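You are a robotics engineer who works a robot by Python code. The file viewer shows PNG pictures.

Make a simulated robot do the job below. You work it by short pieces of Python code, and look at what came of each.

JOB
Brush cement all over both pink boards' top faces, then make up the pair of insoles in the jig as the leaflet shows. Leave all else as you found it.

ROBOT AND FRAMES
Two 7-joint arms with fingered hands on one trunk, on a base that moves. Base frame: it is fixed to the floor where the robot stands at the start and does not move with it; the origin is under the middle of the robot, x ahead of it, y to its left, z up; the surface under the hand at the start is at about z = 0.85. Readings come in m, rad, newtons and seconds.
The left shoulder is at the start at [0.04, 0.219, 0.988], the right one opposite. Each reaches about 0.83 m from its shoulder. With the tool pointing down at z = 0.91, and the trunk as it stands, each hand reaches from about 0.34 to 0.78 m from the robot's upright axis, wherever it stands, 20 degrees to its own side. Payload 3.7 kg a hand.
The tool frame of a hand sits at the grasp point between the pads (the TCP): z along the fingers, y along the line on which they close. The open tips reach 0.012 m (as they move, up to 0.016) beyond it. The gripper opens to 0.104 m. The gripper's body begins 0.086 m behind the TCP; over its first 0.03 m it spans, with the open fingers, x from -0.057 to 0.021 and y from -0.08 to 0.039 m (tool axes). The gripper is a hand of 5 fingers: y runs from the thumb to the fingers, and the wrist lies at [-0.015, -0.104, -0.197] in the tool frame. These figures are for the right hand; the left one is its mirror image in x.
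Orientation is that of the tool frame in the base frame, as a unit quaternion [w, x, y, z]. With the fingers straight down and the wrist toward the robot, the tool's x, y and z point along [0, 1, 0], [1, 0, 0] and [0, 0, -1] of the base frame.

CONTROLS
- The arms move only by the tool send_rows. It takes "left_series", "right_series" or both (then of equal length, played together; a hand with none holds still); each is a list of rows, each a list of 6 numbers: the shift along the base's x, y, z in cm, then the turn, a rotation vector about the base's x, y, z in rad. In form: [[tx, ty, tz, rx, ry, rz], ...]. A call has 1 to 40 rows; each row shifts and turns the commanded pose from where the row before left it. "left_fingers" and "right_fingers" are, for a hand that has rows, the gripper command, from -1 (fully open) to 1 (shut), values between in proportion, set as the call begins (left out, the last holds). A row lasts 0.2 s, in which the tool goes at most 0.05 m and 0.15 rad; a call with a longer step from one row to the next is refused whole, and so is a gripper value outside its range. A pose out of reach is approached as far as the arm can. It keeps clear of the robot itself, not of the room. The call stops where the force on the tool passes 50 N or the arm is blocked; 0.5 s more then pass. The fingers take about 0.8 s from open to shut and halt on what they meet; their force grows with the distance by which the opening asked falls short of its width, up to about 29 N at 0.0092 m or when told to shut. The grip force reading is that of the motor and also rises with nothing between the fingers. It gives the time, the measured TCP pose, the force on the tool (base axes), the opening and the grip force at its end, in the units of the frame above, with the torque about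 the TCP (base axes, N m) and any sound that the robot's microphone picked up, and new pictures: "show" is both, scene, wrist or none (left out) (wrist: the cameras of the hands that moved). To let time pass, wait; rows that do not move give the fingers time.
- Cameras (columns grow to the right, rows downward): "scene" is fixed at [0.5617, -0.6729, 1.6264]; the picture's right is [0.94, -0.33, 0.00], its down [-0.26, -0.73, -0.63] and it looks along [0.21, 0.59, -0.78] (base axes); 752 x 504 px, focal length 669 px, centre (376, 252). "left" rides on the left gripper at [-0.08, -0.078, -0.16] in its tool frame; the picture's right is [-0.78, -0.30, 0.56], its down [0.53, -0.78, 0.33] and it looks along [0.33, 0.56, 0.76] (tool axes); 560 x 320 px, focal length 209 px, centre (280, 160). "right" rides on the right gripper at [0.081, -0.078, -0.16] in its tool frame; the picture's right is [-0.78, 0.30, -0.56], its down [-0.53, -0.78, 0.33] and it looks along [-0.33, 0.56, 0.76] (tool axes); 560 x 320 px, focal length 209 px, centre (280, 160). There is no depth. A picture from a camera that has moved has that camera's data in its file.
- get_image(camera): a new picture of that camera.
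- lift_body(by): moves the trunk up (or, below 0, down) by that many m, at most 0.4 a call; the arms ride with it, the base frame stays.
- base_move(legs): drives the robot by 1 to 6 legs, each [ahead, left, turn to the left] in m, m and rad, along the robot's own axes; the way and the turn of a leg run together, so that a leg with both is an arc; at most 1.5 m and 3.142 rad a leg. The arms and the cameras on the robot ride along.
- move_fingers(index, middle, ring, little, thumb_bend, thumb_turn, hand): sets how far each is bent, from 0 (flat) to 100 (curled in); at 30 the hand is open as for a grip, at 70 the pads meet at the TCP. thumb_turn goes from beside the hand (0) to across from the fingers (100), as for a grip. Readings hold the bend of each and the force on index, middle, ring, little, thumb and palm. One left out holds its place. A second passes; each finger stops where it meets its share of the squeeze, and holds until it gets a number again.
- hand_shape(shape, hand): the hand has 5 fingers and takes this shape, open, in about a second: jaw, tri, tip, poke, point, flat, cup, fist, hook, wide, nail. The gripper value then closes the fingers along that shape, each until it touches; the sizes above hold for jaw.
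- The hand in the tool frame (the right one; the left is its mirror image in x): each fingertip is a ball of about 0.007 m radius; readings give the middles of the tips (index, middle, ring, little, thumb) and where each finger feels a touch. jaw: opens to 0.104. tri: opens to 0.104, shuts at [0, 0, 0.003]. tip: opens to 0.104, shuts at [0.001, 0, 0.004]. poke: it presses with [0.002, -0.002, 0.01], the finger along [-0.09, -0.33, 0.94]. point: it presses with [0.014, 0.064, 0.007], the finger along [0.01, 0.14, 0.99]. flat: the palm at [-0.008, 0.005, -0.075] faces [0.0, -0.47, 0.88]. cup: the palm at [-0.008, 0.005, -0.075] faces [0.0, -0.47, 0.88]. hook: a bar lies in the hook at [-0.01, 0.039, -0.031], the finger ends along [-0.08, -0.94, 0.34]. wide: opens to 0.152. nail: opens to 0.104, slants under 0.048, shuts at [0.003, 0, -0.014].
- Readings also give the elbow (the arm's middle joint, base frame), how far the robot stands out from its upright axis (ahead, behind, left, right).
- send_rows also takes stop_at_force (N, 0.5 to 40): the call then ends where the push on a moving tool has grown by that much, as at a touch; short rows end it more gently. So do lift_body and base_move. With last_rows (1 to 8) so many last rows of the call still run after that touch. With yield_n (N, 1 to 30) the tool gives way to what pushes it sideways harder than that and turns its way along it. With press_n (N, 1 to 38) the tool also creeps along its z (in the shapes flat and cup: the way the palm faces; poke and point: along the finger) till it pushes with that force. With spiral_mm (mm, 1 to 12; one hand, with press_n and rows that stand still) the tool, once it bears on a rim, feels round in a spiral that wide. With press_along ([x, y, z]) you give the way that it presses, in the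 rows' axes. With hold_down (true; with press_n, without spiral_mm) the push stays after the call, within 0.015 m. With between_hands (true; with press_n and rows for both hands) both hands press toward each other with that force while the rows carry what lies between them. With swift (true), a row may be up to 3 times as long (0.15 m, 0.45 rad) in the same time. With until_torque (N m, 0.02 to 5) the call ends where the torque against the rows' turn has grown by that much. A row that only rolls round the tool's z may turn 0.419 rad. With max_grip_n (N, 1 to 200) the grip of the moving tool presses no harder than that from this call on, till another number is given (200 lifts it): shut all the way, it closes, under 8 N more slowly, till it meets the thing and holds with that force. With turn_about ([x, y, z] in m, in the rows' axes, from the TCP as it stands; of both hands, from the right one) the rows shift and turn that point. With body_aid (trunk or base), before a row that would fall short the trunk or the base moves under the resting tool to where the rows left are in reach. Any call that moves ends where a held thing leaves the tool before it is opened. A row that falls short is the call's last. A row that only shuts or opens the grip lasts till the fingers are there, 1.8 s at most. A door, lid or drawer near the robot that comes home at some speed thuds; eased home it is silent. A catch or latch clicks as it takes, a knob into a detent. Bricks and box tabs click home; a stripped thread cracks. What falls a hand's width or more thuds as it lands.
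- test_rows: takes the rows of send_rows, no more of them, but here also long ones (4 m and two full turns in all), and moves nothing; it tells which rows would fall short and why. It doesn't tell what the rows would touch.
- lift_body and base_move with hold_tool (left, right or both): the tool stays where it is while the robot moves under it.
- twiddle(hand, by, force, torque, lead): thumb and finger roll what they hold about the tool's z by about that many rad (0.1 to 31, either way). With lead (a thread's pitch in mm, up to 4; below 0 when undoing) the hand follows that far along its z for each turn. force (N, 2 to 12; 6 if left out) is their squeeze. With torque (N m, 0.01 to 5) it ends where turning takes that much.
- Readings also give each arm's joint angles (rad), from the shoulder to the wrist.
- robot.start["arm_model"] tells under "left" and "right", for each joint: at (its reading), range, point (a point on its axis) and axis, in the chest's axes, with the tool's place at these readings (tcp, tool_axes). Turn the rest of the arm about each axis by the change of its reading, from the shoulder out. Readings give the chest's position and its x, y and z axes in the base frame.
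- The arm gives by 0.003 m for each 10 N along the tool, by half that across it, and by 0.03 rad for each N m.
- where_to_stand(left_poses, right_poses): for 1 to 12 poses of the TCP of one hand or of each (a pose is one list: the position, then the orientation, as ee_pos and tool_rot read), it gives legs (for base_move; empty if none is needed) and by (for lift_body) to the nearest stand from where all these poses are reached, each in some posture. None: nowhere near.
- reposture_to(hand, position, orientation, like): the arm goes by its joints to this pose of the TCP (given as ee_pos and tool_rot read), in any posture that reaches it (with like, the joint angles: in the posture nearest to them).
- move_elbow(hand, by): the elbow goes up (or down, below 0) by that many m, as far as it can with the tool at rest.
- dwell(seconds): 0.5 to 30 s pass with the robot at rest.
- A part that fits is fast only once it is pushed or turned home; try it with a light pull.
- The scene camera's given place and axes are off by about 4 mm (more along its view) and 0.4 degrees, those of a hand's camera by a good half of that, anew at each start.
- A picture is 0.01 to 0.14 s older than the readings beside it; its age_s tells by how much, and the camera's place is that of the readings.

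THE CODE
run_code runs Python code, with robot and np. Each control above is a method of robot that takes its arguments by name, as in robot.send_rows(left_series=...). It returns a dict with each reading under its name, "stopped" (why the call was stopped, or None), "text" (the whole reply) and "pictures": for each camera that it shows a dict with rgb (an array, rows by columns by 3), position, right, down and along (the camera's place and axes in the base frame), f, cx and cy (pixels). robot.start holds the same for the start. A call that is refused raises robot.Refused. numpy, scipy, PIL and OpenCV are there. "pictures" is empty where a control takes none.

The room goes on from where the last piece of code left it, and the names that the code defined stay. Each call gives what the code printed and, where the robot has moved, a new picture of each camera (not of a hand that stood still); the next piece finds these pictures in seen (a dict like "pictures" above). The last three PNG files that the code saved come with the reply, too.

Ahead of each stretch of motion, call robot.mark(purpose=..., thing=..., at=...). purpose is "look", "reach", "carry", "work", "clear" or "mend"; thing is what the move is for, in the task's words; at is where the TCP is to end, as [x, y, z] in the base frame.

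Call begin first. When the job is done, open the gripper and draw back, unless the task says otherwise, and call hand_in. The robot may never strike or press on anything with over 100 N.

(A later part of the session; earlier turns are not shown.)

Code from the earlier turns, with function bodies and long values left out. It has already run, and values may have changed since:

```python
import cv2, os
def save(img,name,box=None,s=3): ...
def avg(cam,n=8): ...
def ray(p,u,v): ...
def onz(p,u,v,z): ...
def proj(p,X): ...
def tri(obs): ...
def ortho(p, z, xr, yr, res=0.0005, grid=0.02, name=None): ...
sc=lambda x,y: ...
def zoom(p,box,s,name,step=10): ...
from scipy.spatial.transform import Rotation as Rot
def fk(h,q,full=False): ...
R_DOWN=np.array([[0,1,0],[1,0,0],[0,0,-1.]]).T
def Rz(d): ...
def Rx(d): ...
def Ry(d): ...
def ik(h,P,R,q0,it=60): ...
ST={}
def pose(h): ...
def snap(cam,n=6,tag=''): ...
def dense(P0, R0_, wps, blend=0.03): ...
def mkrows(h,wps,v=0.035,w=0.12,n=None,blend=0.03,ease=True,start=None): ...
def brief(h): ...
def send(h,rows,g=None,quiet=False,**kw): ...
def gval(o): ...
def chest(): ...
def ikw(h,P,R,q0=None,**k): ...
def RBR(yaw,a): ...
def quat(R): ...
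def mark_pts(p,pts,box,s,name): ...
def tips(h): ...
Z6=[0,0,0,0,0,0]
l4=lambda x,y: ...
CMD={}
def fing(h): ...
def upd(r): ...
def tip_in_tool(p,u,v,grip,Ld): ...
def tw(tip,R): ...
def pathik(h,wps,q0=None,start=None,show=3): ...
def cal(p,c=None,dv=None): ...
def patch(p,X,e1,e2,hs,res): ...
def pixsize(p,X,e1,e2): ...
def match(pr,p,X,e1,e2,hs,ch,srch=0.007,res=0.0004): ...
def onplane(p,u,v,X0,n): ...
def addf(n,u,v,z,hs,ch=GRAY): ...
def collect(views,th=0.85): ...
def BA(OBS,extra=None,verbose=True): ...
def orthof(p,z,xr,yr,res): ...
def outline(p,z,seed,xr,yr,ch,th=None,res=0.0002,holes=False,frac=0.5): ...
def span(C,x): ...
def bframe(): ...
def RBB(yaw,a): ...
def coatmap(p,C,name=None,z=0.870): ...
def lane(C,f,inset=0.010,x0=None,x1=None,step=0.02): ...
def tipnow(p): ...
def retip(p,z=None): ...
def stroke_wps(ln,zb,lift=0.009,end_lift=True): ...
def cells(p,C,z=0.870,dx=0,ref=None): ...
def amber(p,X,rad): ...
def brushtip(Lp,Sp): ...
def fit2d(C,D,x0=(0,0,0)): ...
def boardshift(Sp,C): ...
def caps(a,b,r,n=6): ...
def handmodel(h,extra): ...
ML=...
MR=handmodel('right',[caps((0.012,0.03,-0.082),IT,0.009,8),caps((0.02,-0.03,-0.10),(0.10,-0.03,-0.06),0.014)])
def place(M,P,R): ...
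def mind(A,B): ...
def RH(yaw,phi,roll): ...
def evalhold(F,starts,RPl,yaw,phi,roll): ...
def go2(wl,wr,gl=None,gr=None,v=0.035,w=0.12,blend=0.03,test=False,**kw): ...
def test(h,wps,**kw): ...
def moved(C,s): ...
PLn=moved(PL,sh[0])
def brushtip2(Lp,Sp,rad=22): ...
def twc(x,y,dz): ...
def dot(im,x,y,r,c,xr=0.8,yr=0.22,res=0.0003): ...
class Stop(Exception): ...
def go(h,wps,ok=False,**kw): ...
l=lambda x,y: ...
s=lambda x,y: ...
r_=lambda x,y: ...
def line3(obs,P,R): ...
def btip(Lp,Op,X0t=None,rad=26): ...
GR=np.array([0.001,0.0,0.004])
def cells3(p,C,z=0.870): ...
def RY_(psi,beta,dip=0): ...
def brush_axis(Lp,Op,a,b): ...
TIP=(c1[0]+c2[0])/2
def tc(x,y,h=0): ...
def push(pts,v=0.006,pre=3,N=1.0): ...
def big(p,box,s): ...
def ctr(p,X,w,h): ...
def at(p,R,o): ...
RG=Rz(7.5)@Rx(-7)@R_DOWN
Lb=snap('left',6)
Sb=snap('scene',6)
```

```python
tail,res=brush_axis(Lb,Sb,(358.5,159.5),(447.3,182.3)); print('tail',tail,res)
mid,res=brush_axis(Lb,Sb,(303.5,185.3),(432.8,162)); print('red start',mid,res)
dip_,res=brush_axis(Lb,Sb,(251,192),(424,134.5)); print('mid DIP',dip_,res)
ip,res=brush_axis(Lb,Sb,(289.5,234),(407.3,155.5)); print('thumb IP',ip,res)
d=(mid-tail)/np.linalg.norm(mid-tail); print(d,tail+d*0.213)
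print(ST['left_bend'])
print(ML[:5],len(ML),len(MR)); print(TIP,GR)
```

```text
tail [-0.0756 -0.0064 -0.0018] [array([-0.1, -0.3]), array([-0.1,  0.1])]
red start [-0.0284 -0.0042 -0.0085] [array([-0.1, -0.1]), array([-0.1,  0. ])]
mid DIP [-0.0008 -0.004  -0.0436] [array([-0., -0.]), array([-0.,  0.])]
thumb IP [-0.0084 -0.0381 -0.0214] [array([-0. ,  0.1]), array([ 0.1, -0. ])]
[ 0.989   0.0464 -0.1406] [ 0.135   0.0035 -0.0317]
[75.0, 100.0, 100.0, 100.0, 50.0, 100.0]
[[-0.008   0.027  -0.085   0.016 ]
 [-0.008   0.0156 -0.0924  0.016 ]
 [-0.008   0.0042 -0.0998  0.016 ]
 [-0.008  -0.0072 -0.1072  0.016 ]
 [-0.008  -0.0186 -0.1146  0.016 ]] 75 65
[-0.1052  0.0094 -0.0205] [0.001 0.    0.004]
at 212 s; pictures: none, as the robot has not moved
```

```python
r=send('left',[Z6]*3,g=1,max_grip_n=11); print(ST['left_touch'],ST['left_fingertips'][0],ST['left_fingertips'][4])
Lb=snap('left',6); Sb=snap('scene',6); zoom(Lb,(230,130,400,270),6,'z.png')
TIP=np.array([0.135,0.0035,-0.032]); GR=np.array([-0.003,-0.003,-0.012])
def bframe():
    xb=(TIP-GR)/np.linalg.norm(TIP-GR); yb=np.array([0,1,0.])-xb*xb[1]; yb/=np.linalg.norm(yb); return np.stack([xb,yb,np.cross(xb,yb)],1)
def RD_(psi,t,a=90):  # brush down (a=90), tip trailing toward -y_tool by t degrees
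    return Rz(psi)@Ry(t)@Rx(-a)@R_DOWN@bframe().T
RDIP=RD_(50,0,78)
print(RDIP@(TIP-GR)/np.linalg.norm(TIP-GR))
wd=[((0.875,0.04,0.975),Rz(20)@Rx(-25)@R_DOWN),tw((0.93,0.165,0.965),RD_(42,0,60)),tw((0.958,0.168,0.95),RDIP)]
for w_ in wd: print(w_[0],w_[0]+w_[1]@TIP)
q,st,wo=pathik('left',wd); print(wo)
q2,st2,wo=pathik('left',[tw((0.961,0.170,0.871),RDIP)],q0=q,start=st); print(wo)
for tp_ in [(0.555,0.02,0.865),(0.78,0.04,0.865),(0.53,-0.333,0.865),(0.765,-0.333,0.865)]:
    for psi in (0,20,35):
        P_,R_=tw(tp_,RD_(psi,40)); qq,e,mg,el=ikw('left',P_,R_,q,it=60); print(tp_,psi,'e%.3f mg%.2f'%(e,mg),np.round(qq,2),np.round(el,2))
```

```text
t212.4 stop: None left P[0.8987 0.0472 0.8912] F[ 0.1  1.  -0.4] open 0.0061 grip 10.4 ff[13.8, 0.1, 0.0, 0.0, 12.9, 0.1] q[ 1.34  0.52 -1.1   1.21  0.89 -1.27  0.78]
[[-0.0029, 0.0034, -0.0111], None, None, None, [-0.0039, -0.0097, -0.0122]] [-0.0038, 0.0077, -0.0129] [-0.0033, -0.0147, -0.0153]
[-0.1593  0.1336 -0.9781]
(0.875, 0.04, 0.975) [0.8318 0.1689 0.9469]
[0.9856 0.1077 1.0785] [0.93  0.165 0.965]
[0.9911 0.144  1.0826] [0.958 0.168 0.95 ]
0 [0.8944 0.0459 0.9063] e0.000 mg0.74 [ 1.34  0.54 -1.08  1.23  0.9  -1.27  0.84] [0.54 0.22 1.02]
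3 [0.8836 0.0448 0.9773] e0.000 mg0.72 [ 1.36  0.64 -0.97  1.4   0.95 -1.29  1.14] [0.52 0.25 1.03]
6 [0.9234 0.0696 1.0203] e0.000 mg0.91 [ 1.32  0.66 -0.88  1.33  0.93 -1.1   1.31] [0.52 0.26 1.03]
9 [0.9677 0.0968 1.0618] e0.000 mg1.03 [ 1.3   0.63 -0.78  1.21  0.86 -0.9   1.49] [0.52 0.25 1.02]
12 [0.9889 0.1295 1.081 ] e0.000 mg1.02 [ 1.17  0.61 -0.66  1.21  0.64 -0.66  1.78] [0.51 0.25 0.99]
14 [0.9911 0.144  1.0826] e0.000 mg0.99 [ 1.09  0.59 -0.56  1.22  0.49 -0.58  1.91] [0.51 0.24 0.97]
(np.float64(3.1014506325656077e-16), np.float64(0.7013866379715312))
0 [0.9917 0.1444 1.0668] e0.000 mg0.98 [ 1.05  0.58 -0.55  1.21  0.47 -0.55  1.91] [0.51 0.24 0.96]
3 [0.9941 0.146  1.0036] e0.000 mg0.94 [ 0.94  0.54 -0.5   1.17  0.42 -0.42  1.89] [0.49 0.23 0.93]
(np.float64(3.19130306451638e-16), np.float64(0.9423598092316798))
(0.555, 0.02, 0.865) 0 e0.000 mg0.32 [ 0.2   1.22 -0.27  2.2   1.81 -0.57  1.68] [0.3  0.37 0.97]
(0.555, 0.02, 0.865) 20 e0.000 mg0.09 [-0.15  0.93  0.16  2.42  1.11 -0.78  2.26] [0.25 0.33 0.89]
(0.555, 0.02, 0.865) 35 e0.036 mg0.00 [-0.14  0.51  0.28  2.51  0.78 -1.15  2.3 ] [0.24 0.23 0.8 ]
(0.78, 0.04, 0.865) 0 e0.000 mg0.99 [ 0.94  0.63 -0.54  1.18  1.79 -1.02  1.3 ] [0.48 0.25 0.94]
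(0.78, 0.04, 0.865) 20 e0.000 mg0.98 [ 0.75  0.75 -0.49  1.54  1.37 -0.75  1.85] [0.44 0.28 0.92]
(0.78, 0.04, 0.865) 35 e0.000 mg0.76 [ 0.55  0.55 -0.17  1.75  0.8  -0.93  2.17] [0.42 0.24 0.86]
(0.53, -0.333, 0.865) 0 e0.000 mg0.34 [ 0.5  -0.06 -0.85  2.07  0.3  -1.16  2.4 ] [0.42 0.04 0.81]
(0.53, -0.333, 0.865) 20 e0.000 mg0.23 [ 0.31 -0.17 -0.93  2.19 -0.23 -1.32  2.56] [0.37 0.   0.79]
(0.53, -0.333, 0.865) 35 e0.000 mg0.15 [ 0.2  -0.25 -1.05  2.19 -0.63 -1.43  2.69] [ 0.33 -0.02  0.78]
(0.765, -0.333, 0.865) 0 e0.000 mg0.38 [ 1.1  -0.02 -0.94  1.09  1.07 -0.61  2.02] [0.55 0.05 0.94]
(0.765, -0.333, 0.865) 20 e0.000 mg0.27 [ 0.84 -0.13 -0.69  1.38  0.25 -0.86  2.49] [0.51 0.02 0.88]
(0.765, -0.333, 0.865) 35 e0.000 mg0.18 [ 0.73 -0.22 -0.68  1.49 -0.17 -1.03  2.72] [ 0.48 -0.01  0.86]
at 212 s; pictures: scene, z.png
```

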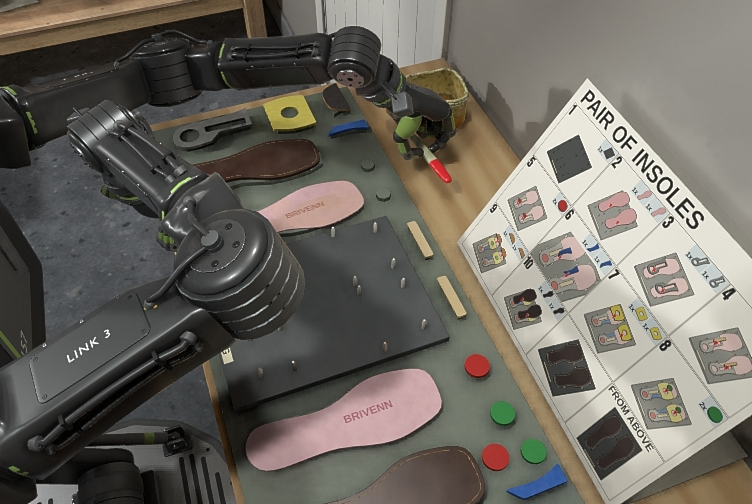

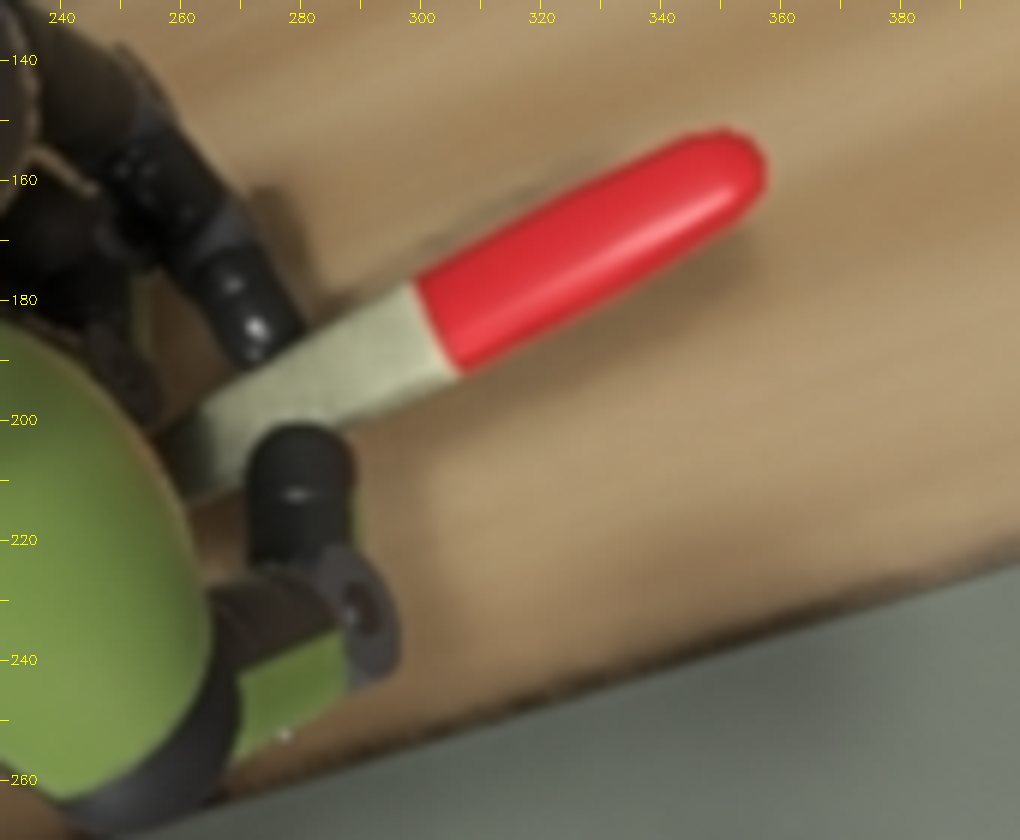

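```python
RDIP=RD_(45,-8,72)
print(RDIP@(TIP-GR)/np.linalg.norm(TIP-GR))
wd=[((0.885,0.04,0.965),Rz(15)@Rx(-18)@R_DOWN),tw((0.93,0.175,0.962),RD_(35,-4,52)),tw((0.961,0.177,0.945),RDIP)]
def trace(h,wps,pt,**kw):
    st=CMD.get(h) or pose(h); P,R=st[0].copy(),st[1]; out=[]
    for x in mkrows(h,wps,start=st,**kw):
        P=P+np.array(x[:3])/100; R=Rot.from_rotvec(x[3:]).as_matrix()@R; out.append(P+R@pt)
    return np.array(out)
print(np.round(trace('left',wd,TIP),3))
test('left',wd)
robot.mark(purpose='carry',thing='brush to the cement pot',at=list(map(float,wd[-1][0])))
r=go('left',wd); print(ST['left_elbow'],ST['left_touch'])
Lb=snap('left',6); Sb=snap('scene',6)
P_,R_=pose('left'); print(proj(cal(Sb),P_+R_@TIP),proj(cal(Lb),P_+R_@TIP))
zoom(Sb,(370,0,520,150),6,'z2.png')
```

```text
[-0.1249  0.3121 -0.9418]
[[0.875 0.182 0.919]
 [0.862 0.178 0.94 ]
 [0.859 0.178 0.952]
 [0.864 0.18  0.954]
 [0.873 0.182 0.954]
 [0.882 0.183 0.954]
 [0.893 0.183 0.955]
 [0.905 0.181 0.957]
 [0.918 0.178 0.959]
 [0.93  0.177 0.96 ]
 [0.939 0.176 0.955]
 [0.949 0.177 0.95 ]
 [0.957 0.177 0.946]
 [0.961 0.177 0.945]]
every row is in reach
t216.5 stop: None left P[0.9889 0.1254 1.0733] F[ 0.1  1.1 -0.2] open 0.0058 grip 10.7 ff[13.2, 0.0, 0.0, 0.0, 12.3, 0.0] q[ 1.09  0.59 -0.58  1.23  0.59 -0.54  1.66]
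[0.5082, 0.2387, 0.9626] [[-0.0023, 0.0037, -0.01], None, None, None, [-0.0014, -0.0101, -0.0116]]
[434.3411  73.5384] [162.5549 252.403 ]
at 217 s; pictures: scene, left, z2.png
```

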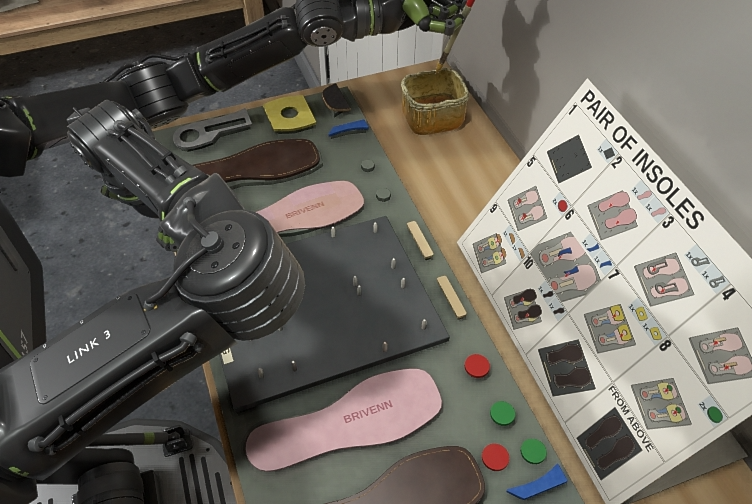

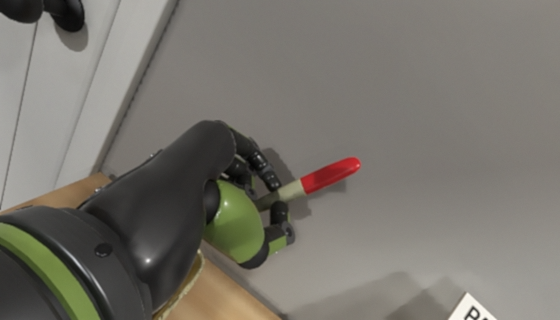

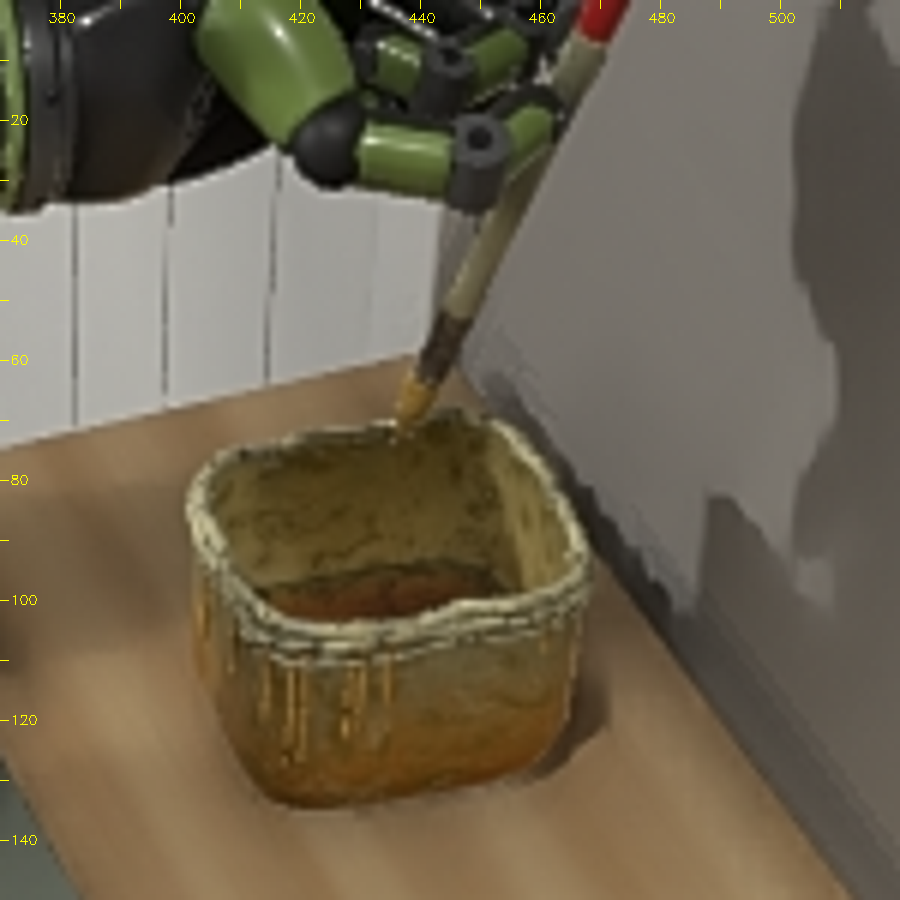

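```python
robot.mark(purpose='work',thing='dip the brush in the cement',at=[0.989,0.126,0.999])
r=upd(robot.move_elbow(hand='left',by=0.06)); print(r['stopped'],brief('left'),ST['left_elbow'])
TIP=np.array([0.136,0.0035,-0.028])
r=go('left',[tw((0.961,0.177,0.8715),RDIP)],v=0.02,post=1); print(ST['left_elbow'],ST['left_touch'])
Sb=snap('scene',3); zoom(Sb,(370,0,520,150),6,'z2.png')
r=go('left',[tw((0.961,0.177,0.945),RDIP)],v=0.025); print(ST['left_elbow'],ST['left_touch'])
Lb=snap('left',6); Sb=snap('scene',6); zoom(Sb,(370,0,520,150),6,'z3.png'); zoom(Lb,(230,130,400,270),6,'z.png')
```

```text
None left P[0.9891 0.1252 1.0719] F[-0.4 -0.4 -1.1] open 0.0058 grip 10.6 ff[13.5, 0.0, 0.0, 0.0, 12.3, 0.0] q[ 1.31  0.76 -1.09  1.23  0.48 -0.39  2.18] [0.4986, 0.2767, 1.0235]
t219.8 stop: None left P[0.9846 0.1285 1.0018] F[-0.2 -0.4  0. ] open 0.0059 grip 11.1 ff[13.5, 0.0, 0.1, 0.0, 12.9, 0.0] q[ 1.1   0.72 -0.94  1.22  0.28 -0.32  2.23]
[0.4865, 0.2692, 0.9784] [[-0.0009, 0.0034, -0.011], None, None, None, [-0.0023, -0.0098, -0.0112]]
t221.6 stop: None left P[0.9842 0.1279 1.0764] F[-0.1  0.  -0.5] open 0.0059 grip 11.1 ff[13.7, 0.0, 0.1, 0.0, 12.9, 0.0] q[ 1.32  0.77 -1.09  1.24  0.49 -0.4   2.17]
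[0.4954, 0.2837, 1.0259] [[-0.0022, 0.0041, -0.0108], None, None, None, [-0.003, -0.0095, -0.0104]]
at 222 s; pictures: scene, left, z2.png, z3.png, z.png
```

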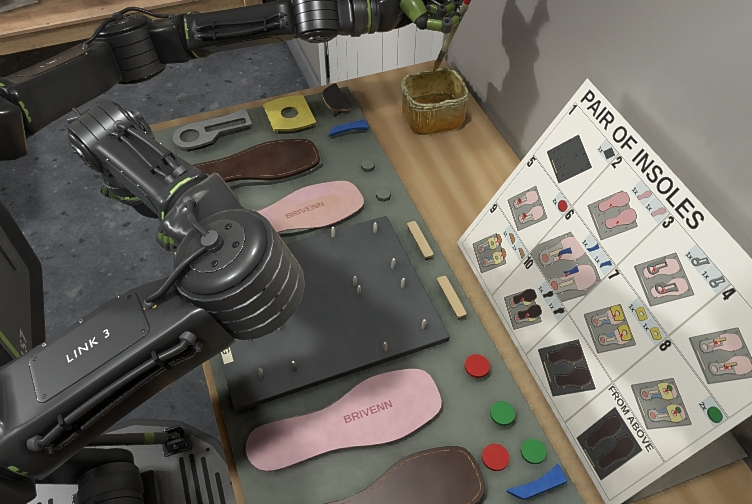

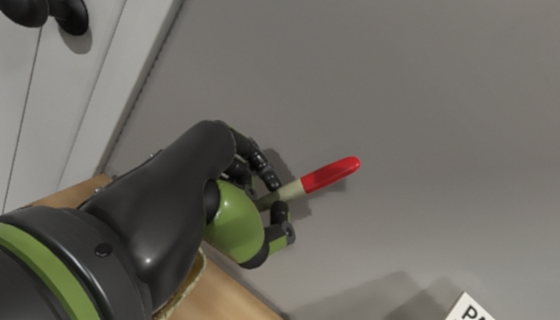

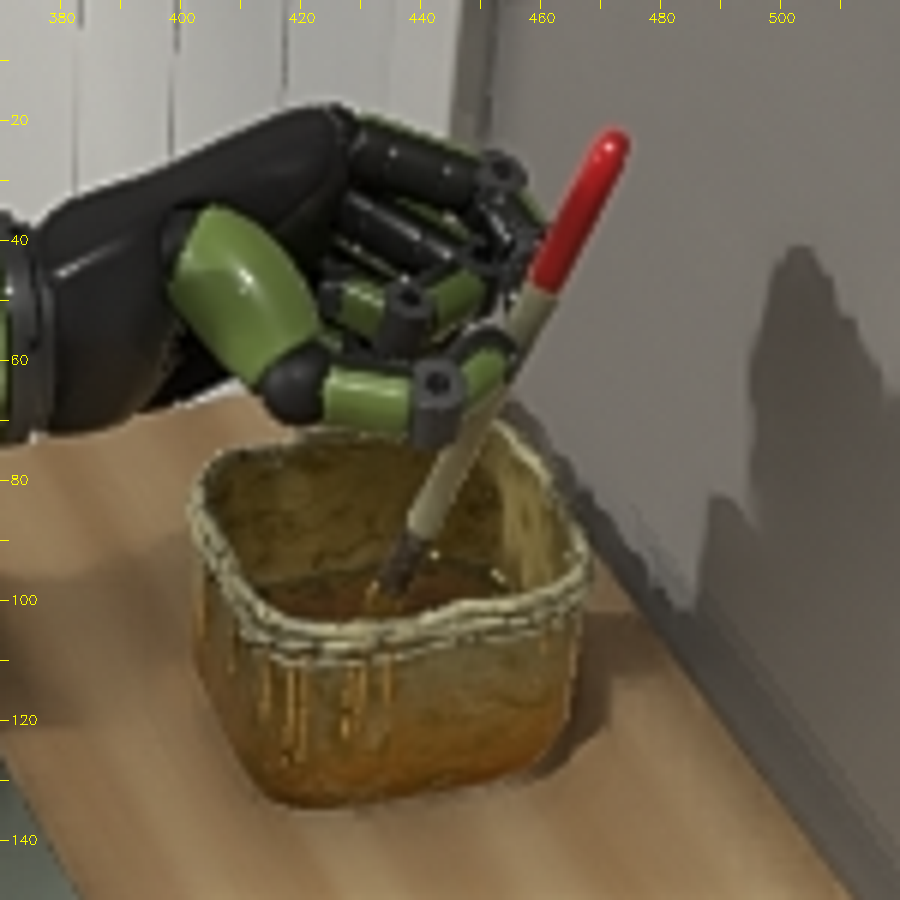

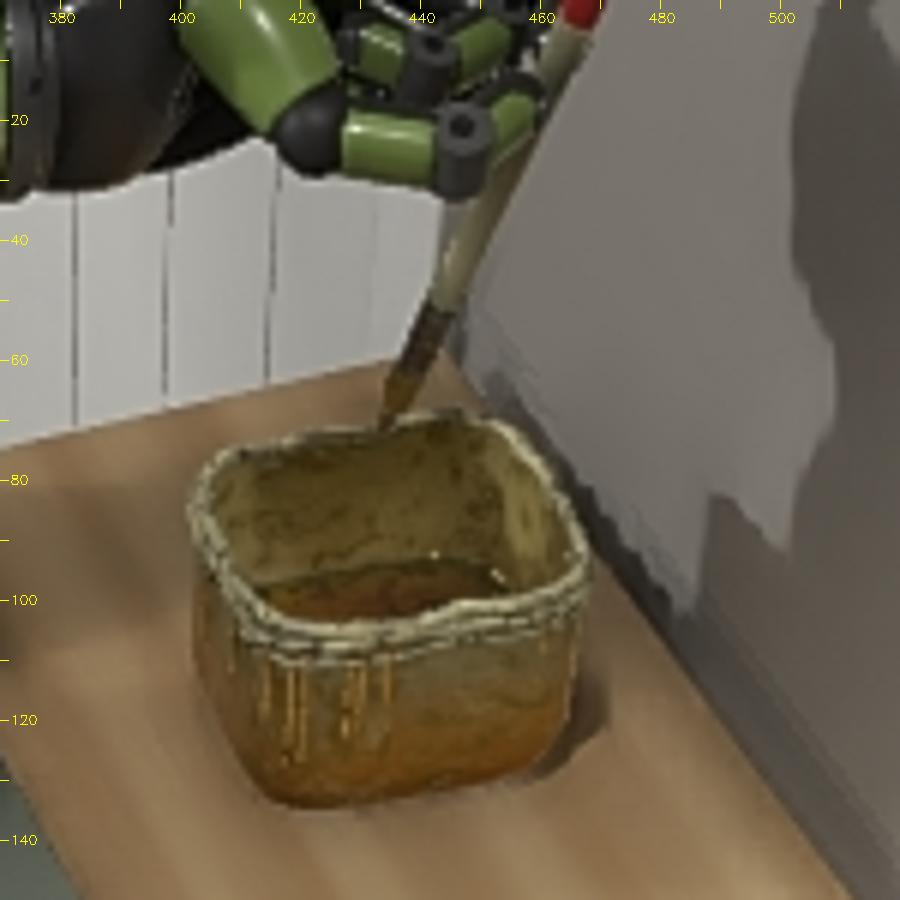

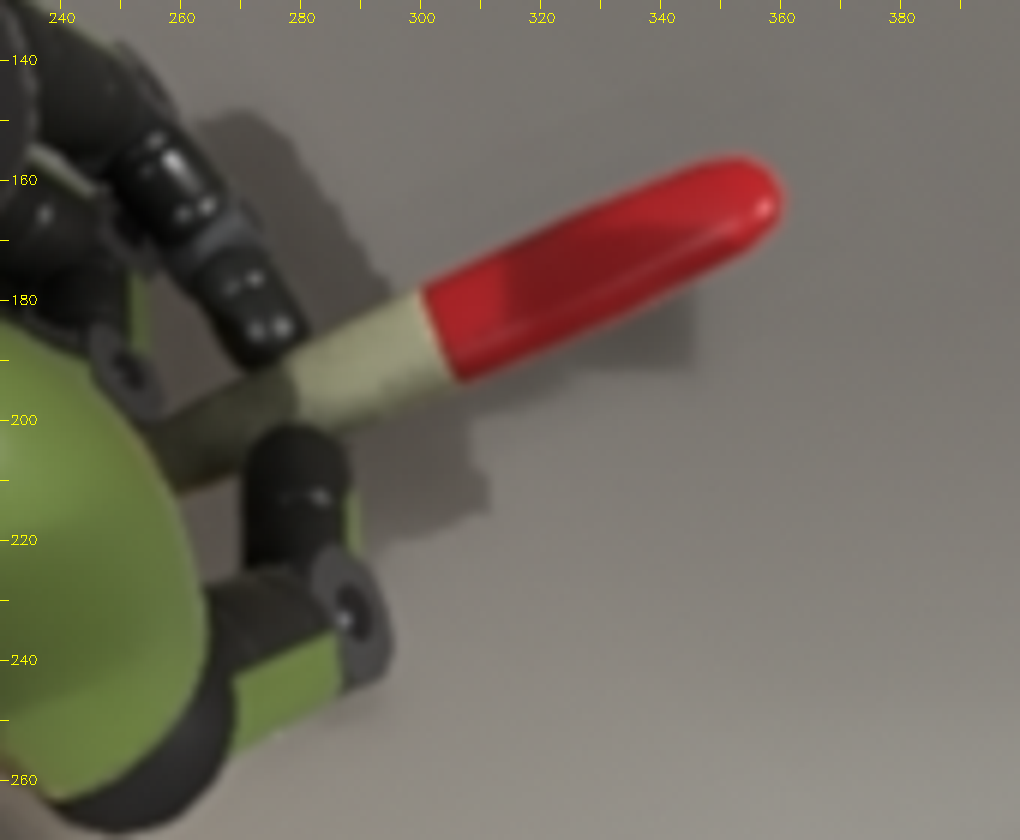

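```python
RST=RD_(2,40)
ln=lane(PLn,1.0,inset=0.012); print(np.round(ln,3).tolist())
wd=[tw((0.86,0.13,0.945),RD_(30,10,80)),tw((0.66,0.05,0.915),RD_(5,36)),tw((0.575,0.025,0.888),RST)]
q,st,wo=pathik('left',wd,show=4); print(wo)
print(mind(place(ML,*wd[-1]),place(MR,*pose('right'))))
test('left',wd)
robot.mark(purpose='carry',thing='brush to the left pink board',at=list(map(float,wd[-1][0])))
r=go('left',wd); print(ST['left_elbow'],ST['left_touch'])
Lb=snap('left',6); Sb=snap('scene',6); Rb=snap('right',6)
P_,R_=pose('left'); print(proj(cal(Sb),P_+R_@TIP),proj(cal(Rb),P_+R_@TIP))
zoom(Rb,(240,0,440,160),6,'z2.png'); zoom(Lb,(230,130,400,270),6,'z.png')
```

```text
[[0.548, 0.016], [0.569, 0.023], [0.589, 0.025], [0.609, 0.026], [0.629, 0.029], [0.649, 0.035], [0.669, 0.043], [0.69, 0.05], [0.71, 0.052], [0.73, 0.051], [0.75, 0.048], [0.77, 0.04]]
0 [0.9724 0.1275 1.074 ] e0.000 mg0.88 [ 1.33  0.82 -1.13  1.28  0.64 -0.39  2.12] [0.49 0.29 1.03]
4 [0.8751 0.1009 1.0681] e0.000 mg0.94 [ 1.4   1.08 -1.27  1.57  1.53 -0.36  1.74] [0.43 0.34 1.05]
8 [0.7588 0.0513 1.0298] e0.000 mg0.66 [ 1.18  1.25 -1.14  1.85  2.08 -0.49  1.51] [0.37 0.37 1.04]
12 [0.6665 0.0159 0.9921] e0.000 mg0.36 [ 1.02  1.41 -1.13  2.15  2.1  -0.39  1.55] [0.32 0.38 1.05]
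(np.float64(9.086628176960361e-15), np.float64(0.3626029009758809))
0.09088964180074185
every row is in reach
t224.8 stop: None left P[0.666  0.0131 0.9939] F[-0.1  0.3  0.3] open 0.0059 grip 11.4 ff[13.2, 0.0, 0.0, 0.0, 12.2, 0.0] q[ 1.1   1.41 -1.22  2.16  2.09 -0.36  1.56]
[0.3227, 0.3828, 1.0557] [[-0.002, 0.0033, -0.0116], None, None, None, [-0.0022, -0.0101, -0.0111]]
[229.3076 217.7653] [324.577   85.1168]
at 225 s; pictures: scene, left, z2.png, z.png
```

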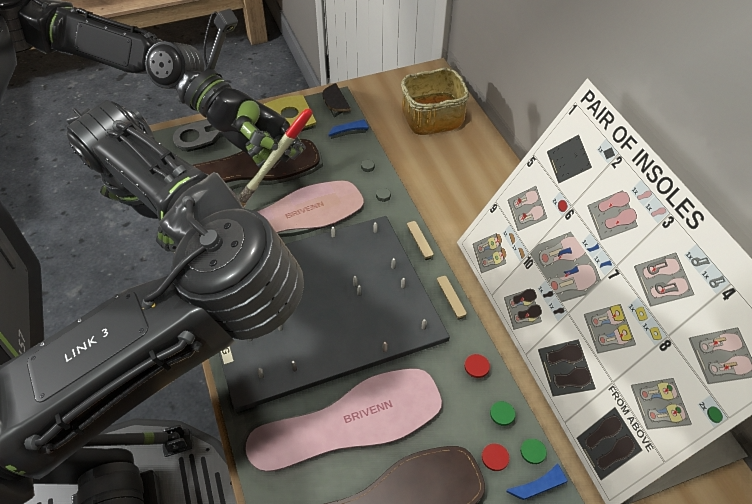

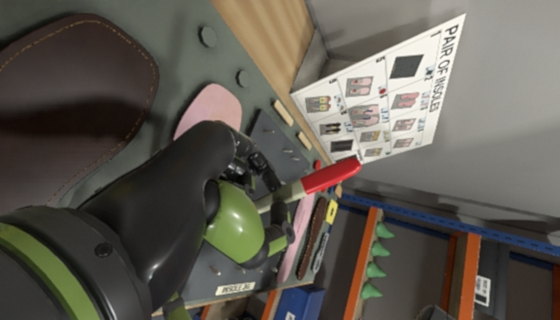

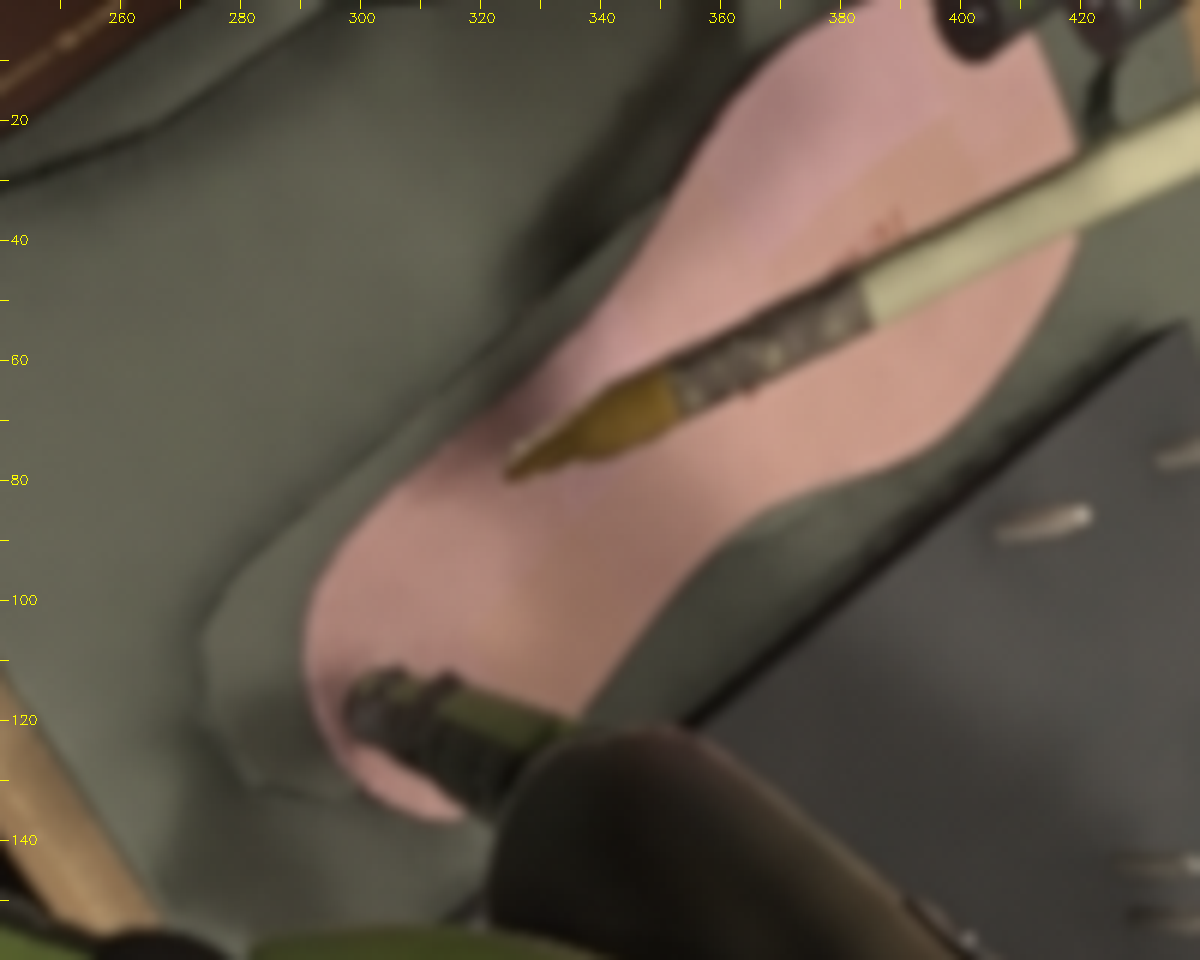

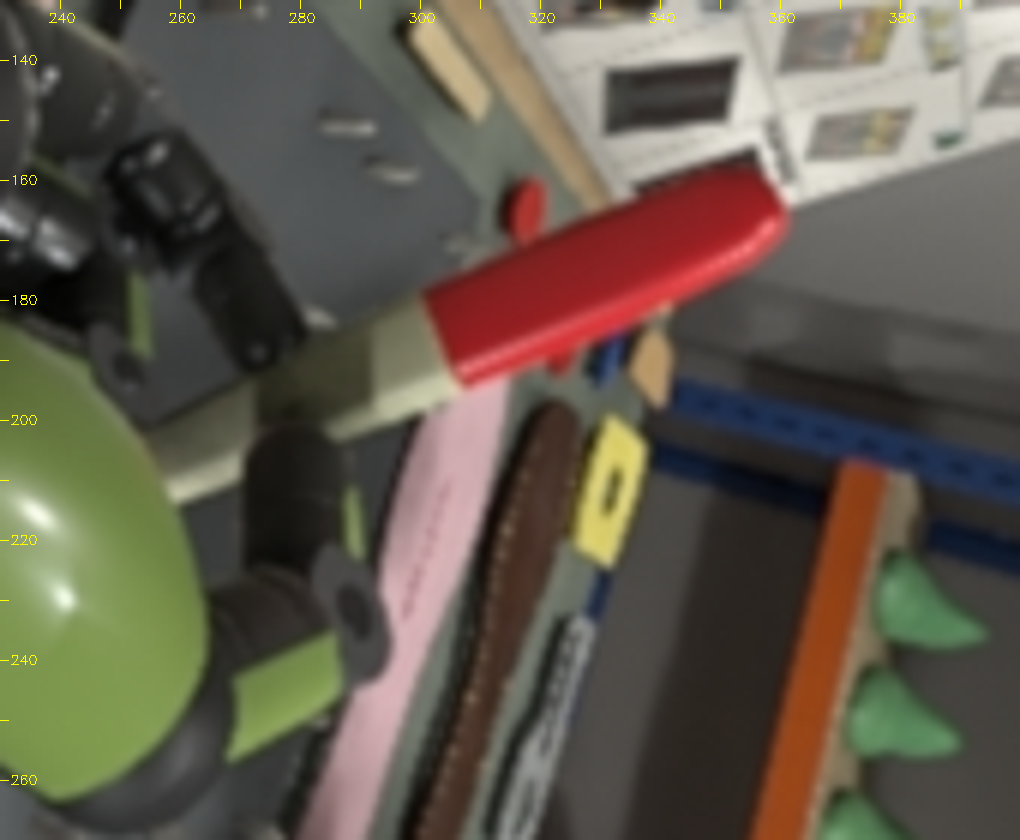

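```python
from scipy.optimize import least_squares
def redfeat(p,X0,X1,rad=None):
    # centroid and axis of the red tail near the projected segment
    im=p['rgb'].astype(float); a,b=proj(p,X0),proj(p,X1); V,U=np.mgrid[:im.shape[0],:im.shape[1]]
    d=b-a; t=np.clip(((U-a[0])*d[0]+(V-a[1])*d[1])/(d@d),0,1); D=np.hypot(U-a[0]-t*d[0],V-a[1]-t*d[1])
    m=(im[...,0]>1.9*im[...,1])&(im[...,0]>1.7*im[...,2])&(im[...,0]>50)&(D<(rad or 0.35*np.linalg.norm(d)))
    n,lab,st,ce=cv2.connectedComponentsWithStats(m.astype(np.uint8))
    if n<2: return None
    k=1+np.argmax(st[1:,4]); return ce[k]+0.5,st[k,4]
BRU=dict(tail=np.array([-0.0756,-0.0064,-0.0018]),d=np.array([0.989,0.046,-0.14]))
def fitbrush(Lp,others,extra=(),show=True):
    global TIP
    P,R=Lp['tcp'],Lp['R']; t0,d0=BRU['tail'],BRU['d']; W_=lambda s,t=t0,d=d0:P+R@(t+d*s); obs=list(extra)
    for p in [Lp]+list(others):
        c=cal(p)
        if (W_(0.025)-c['position'])@c['along']>0.03:
            u=proj(c,W_(0.025))
            if 10<u[0]<c['rgb'].shape[1]-10 and 10<u[1]<c['rgb'].shape[0]-10:
                f=redfeat(c,W_(0),W_(0.049))
                L_=np.linalg.norm(proj(c,W_(0))-proj(c,W_(0.049)))
                if f and f[1]>0.09*L_**2: obs.append((c,0.0255,f[0]))
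        if p['cam']!='left':
            try:
                a,n=amber(c,W_(0.195),22 if p['cam']!='scene' else 11)
                if n>(60 if p['cam']!='scene' else 25): obs.append((c,0.1945,a))
            except Exception: pass
    def un(x):
        d=np.array([1,x[3],x[4]]); return x[:3],d/np.linalg.norm(d)
    def res(x):
        t,d=un(x); r=[proj(c,W_(s,t,d))-np.array(u) for c,s,u in obs]
        g=t+d*((GR[0]-t[0])/d[0]); return np.r_[np.concatenate(r),(g-GR)[1:]/0.002,(t[0]-t0[0])/0.004,(d-d0)/0.3]
    s=least_squares(res,np.r_[t0,d0[1]/d0[0],d0[2]/d0[0]]); t,d=un(s.x); BRU.update(tail=t,d=d); TIP=t+d*0.213
    if show: print('obs',[(c['cam'],s_) for c,s_,u in obs],'res',np.round(s.fun[:2*len(obs)],1),'\ntail',t,'d',d,'TIP',TIP,'world',P+R@TIP)
    return TIP
zoom(Sb,(220,90,340,220),8,'z3.png')
fitbrush(Lb,[Sb,Rb],extra=[(cal(Rb),0.213,(324.5,78.5))])
```

```text
obs [('right', 0.213), ('left', 0.0255), ('scene', 0.0255), ('right', 0.1945)] res [-0.1  0.3  0.3 -0.1 -0.2 -0.7 -0.6 -0.2] 
tail [-0.0754 -0.0077  0.002 ] d [ 0.9831  0.0845 -0.1622] TIP [ 0.134   0.0103 -0.0326] world [0.5811 0.0264 0.8856]
at 225 s; pictures: z3.png
```

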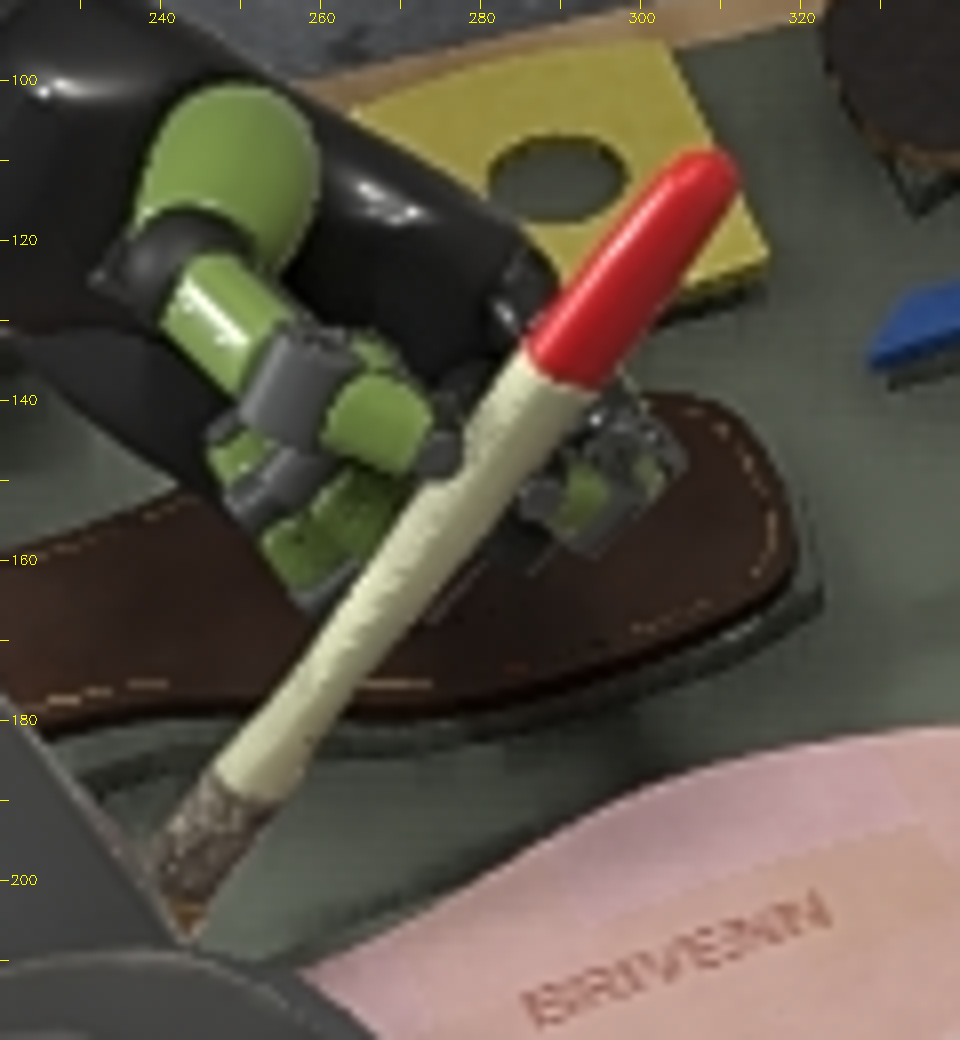

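```python
TIP0=TIP.copy(); RST=pose('left')[1] if False else CMD['left'][1]
def tws(p,R=None): 
    R=RST if R is None else R; return (np.array(p,float)-R@TIP0,R)
ZS=0.865
ln=lane(PLn,1.0,inset=0.013)
robot.mark(purpose='work',thing='brush cement on the left pink board',at=list(map(float,tws((0.67,0.04,ZS))[0])))
wps=[tws((0.562,0.019,0.877))]+[tws((x+0.008,y,ZS)) for x,y in ln[1:7]]
r=go('left',wps,v=0.01,blend=0.008); print(ST['left_touch'],ST['left_fingertips'][0],ST['left_fingertips'][4])
Lb=snap('left',6); Sb=snap('scene',6); Rb=snap('right',6)
fitbrush(Lb,[Sb,Rb]); print(brief('right'))
zoom(Rb,(280,0,480,150),5,'z2.png'); zoom(Lb,(230,130,400,270),5,'z.png'); zoom(Sb,(240,90,400,240),6,'z3.png')
print(np.round(cells3(Rb,PLn)-0.028,3))
```

```text
t228.4 stop: None left P[0.7612 0.0262 0.9738] F[0.  0.3 0.6] open 0.0059 grip 11.0 ff[13.1, 0.1, 0.1, 0.1, 12.4, 0.0] q[ 1.12  1.16 -1.19  1.76  2.21 -0.52  1.36]
[[-0.0028, 0.0044, -0.0111], None, None, None, [-0.003, -0.0097, -0.0114]] [-0.0045, 0.0087, -0.0127] [-0.002, -0.0153, -0.0151]
obs [('left', 0.0255), ('scene', 0.0255), ('scene', 0.1945), ('right', 0.1945)] res [ 1.1 -0.7 -0.3 -0.6 -0.5  0.6 -1.5  0.1] 
tail [-0.077  -0.0045  0.0029] d [ 0.985   0.0269 -0.1706] TIP [ 0.1328  0.0012 -0.0335] world [0.6696 0.04   0.873 ]
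right P[ 0.4659 -0.039   0.9005] F[-0.8 -0.9  4.2] open 0.1435 grip 2.5 ff[4.3, 0.0, 0.1, 0.0, 0.0, 0.0] q[ 1.87 -0.11 -1.62  1.91  1.66 -1.48  1.61]
[[0.077   nan 0.057]
 [0.003 0.083 0.056]
 [0.008 0.062 0.056]
 [0.035   nan 0.056]
 [0.004   nan 0.06 ]
 [0.043   nan 0.083]
 [0.038   nan 0.249]]
at 228 s; pictures: scene, left, z2.png, z.png, z3.png
```

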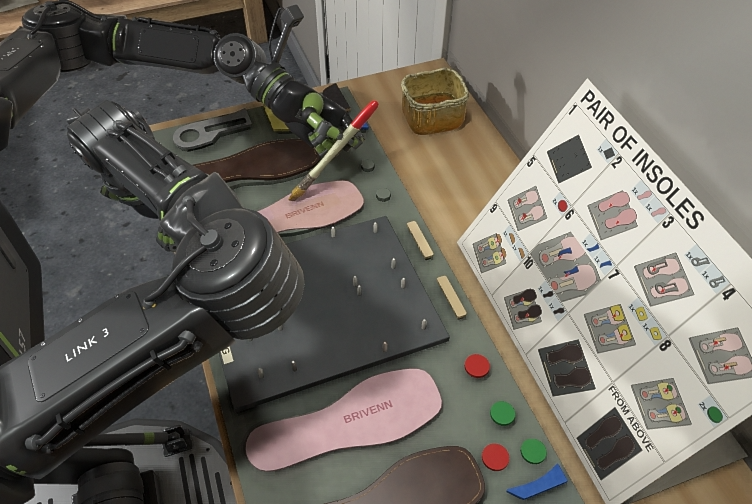

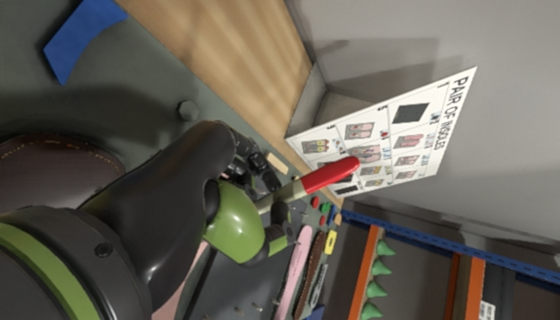

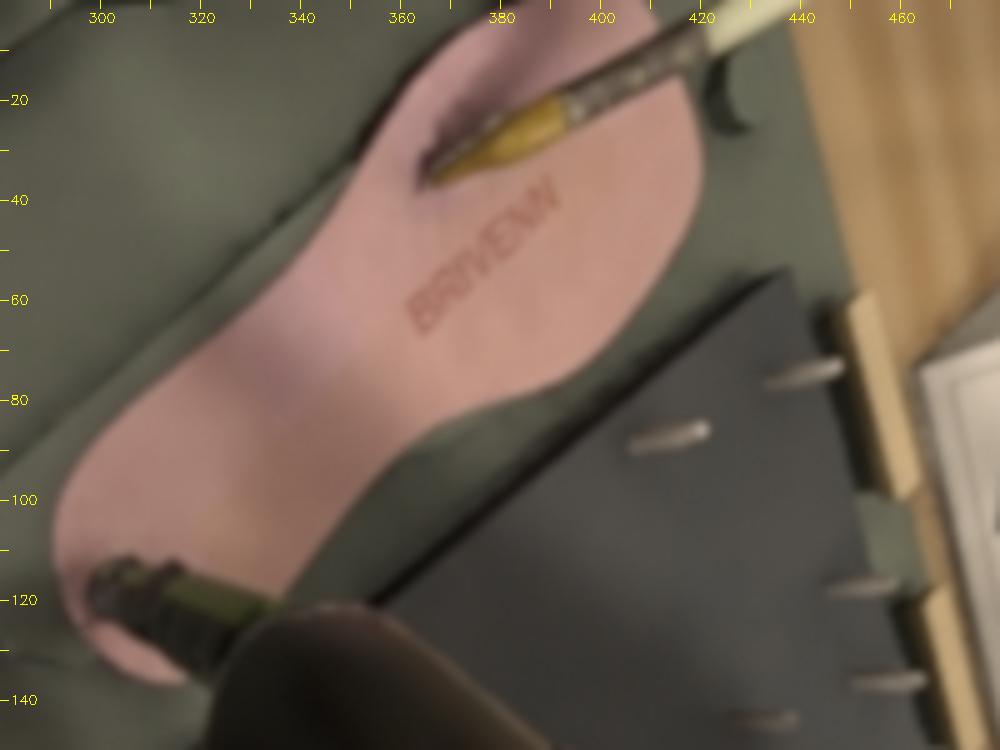

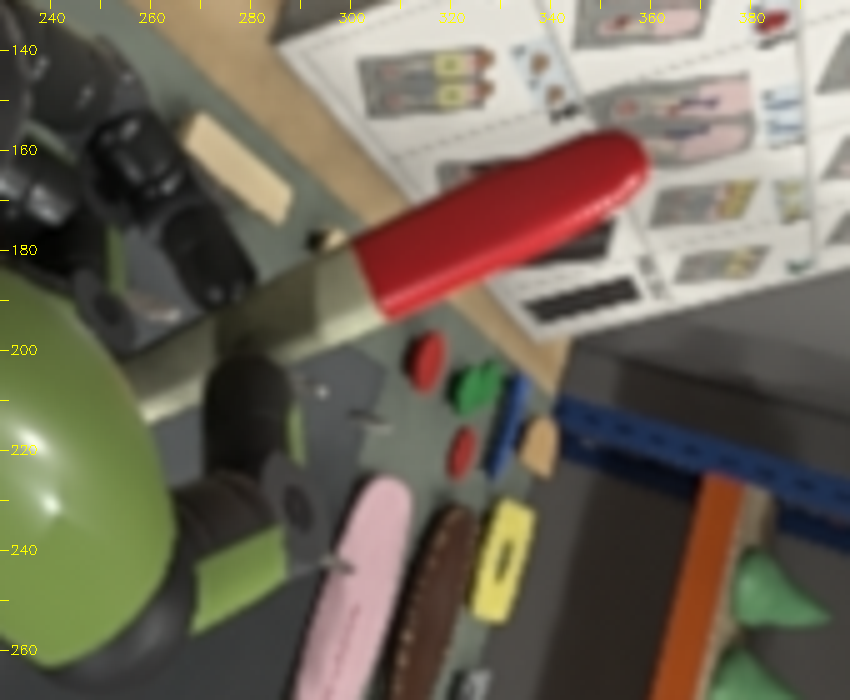

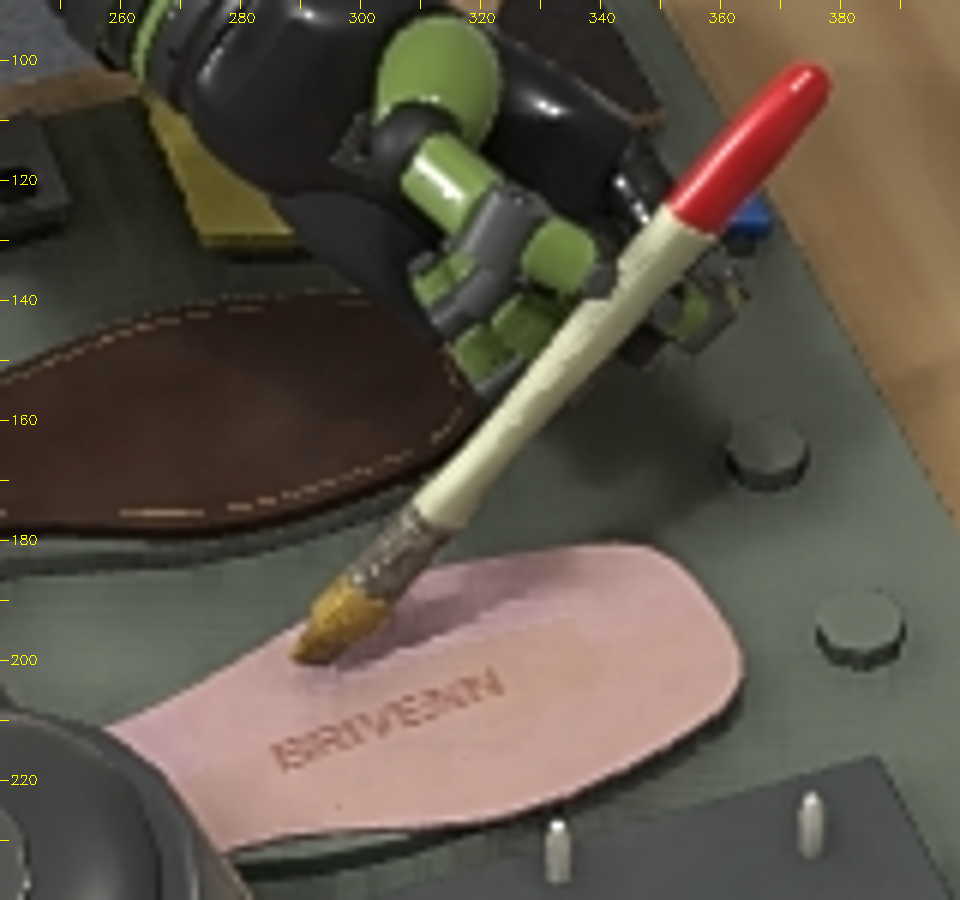

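```python
ZS=0.851
wps=[tws((x+0.022,y,ZS)) for x,y in ln[7:10]]
print(min(place(ML,*wps[-1])[:,2]-ML[:,3]))
r=go('left',wps,v=0.007,blend=0.008); print(ST['left_touch'],ST['left_fingertips'][0],ST['left_fingertips'][4])
Lb=snap('left',6); Sb=snap('scene',6); Rb=snap('right',6)
fitbrush(Lb,[Sb,Rb]); print(brief('right'))
zoom(Lb,(230,130,400,270),5,'z.png'); zoom(Sb,(240,90,420,240),6,'z3.png')
print(np.round(cells3(Rb,PLn)-0.028,3));print(np.round(cells3(Sb,PLn)+0.009,3))
```

```text
0.8864654011624342
t231.3 stop: None left P[0.8358 0.0344 0.9595] F[-0.2 -0.7  0.1] open 0.0059 grip 10.8 ff[12.7, 0.0, 0.0, 0.0, 13.2, 0.0] q[ 1.16  0.94 -1.17  1.4   2.28 -0.66  1.2 ]
[[-0.0039, 0.0046, -0.0117], None, None, None, [-0.0021, -0.01, -0.0114]] [-0.0045, 0.0087, -0.0127] [-0.0042, -0.0152, -0.0142]
obs [('left', 0.0255), ('scene', 0.0255), ('scene', 0.1945), ('right', 0.1945)] res [ 1.8 -1.4 -0.4 -0.4 -2.2  1.3 -1.5  0.1] 
tail [-0.077   0.0085  0.0005] d [ 0.9809 -0.1327 -0.1424] TIP [ 0.1319 -0.0197 -0.0298] world [0.7296 0.0445 0.8741]
right P[ 0.4659 -0.0388  0.9005] F[ 0.3 -0.1  4.3] open 0.1435 grip 1.7 ff[4.0, 0.0, 0.0, 0.0, 0.0, 0.0] q[ 1.87 -0.1  -1.61  1.91  1.67 -1.49  1.61]
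[[0.122   nan 0.057]
 [0.062 0.087 0.057]
 [0.057 0.063 0.057]
 [0.034   nan 0.056]
 [0.002   nan 0.061]
 [0.044   nan 0.083]
 [0.037   nan 0.248]]
[[0.04    nan 0.064]
 [0.067 0.096 0.064]
 [0.065 0.07  0.065]
 [0.038   nan 0.062]
 [0.006   nan 0.03 ]
 [0.029   nan 0.031]
 [0.033   nan 0.03 ]]
at 231 s; pictures: scene, left, z.png, z3.png
```

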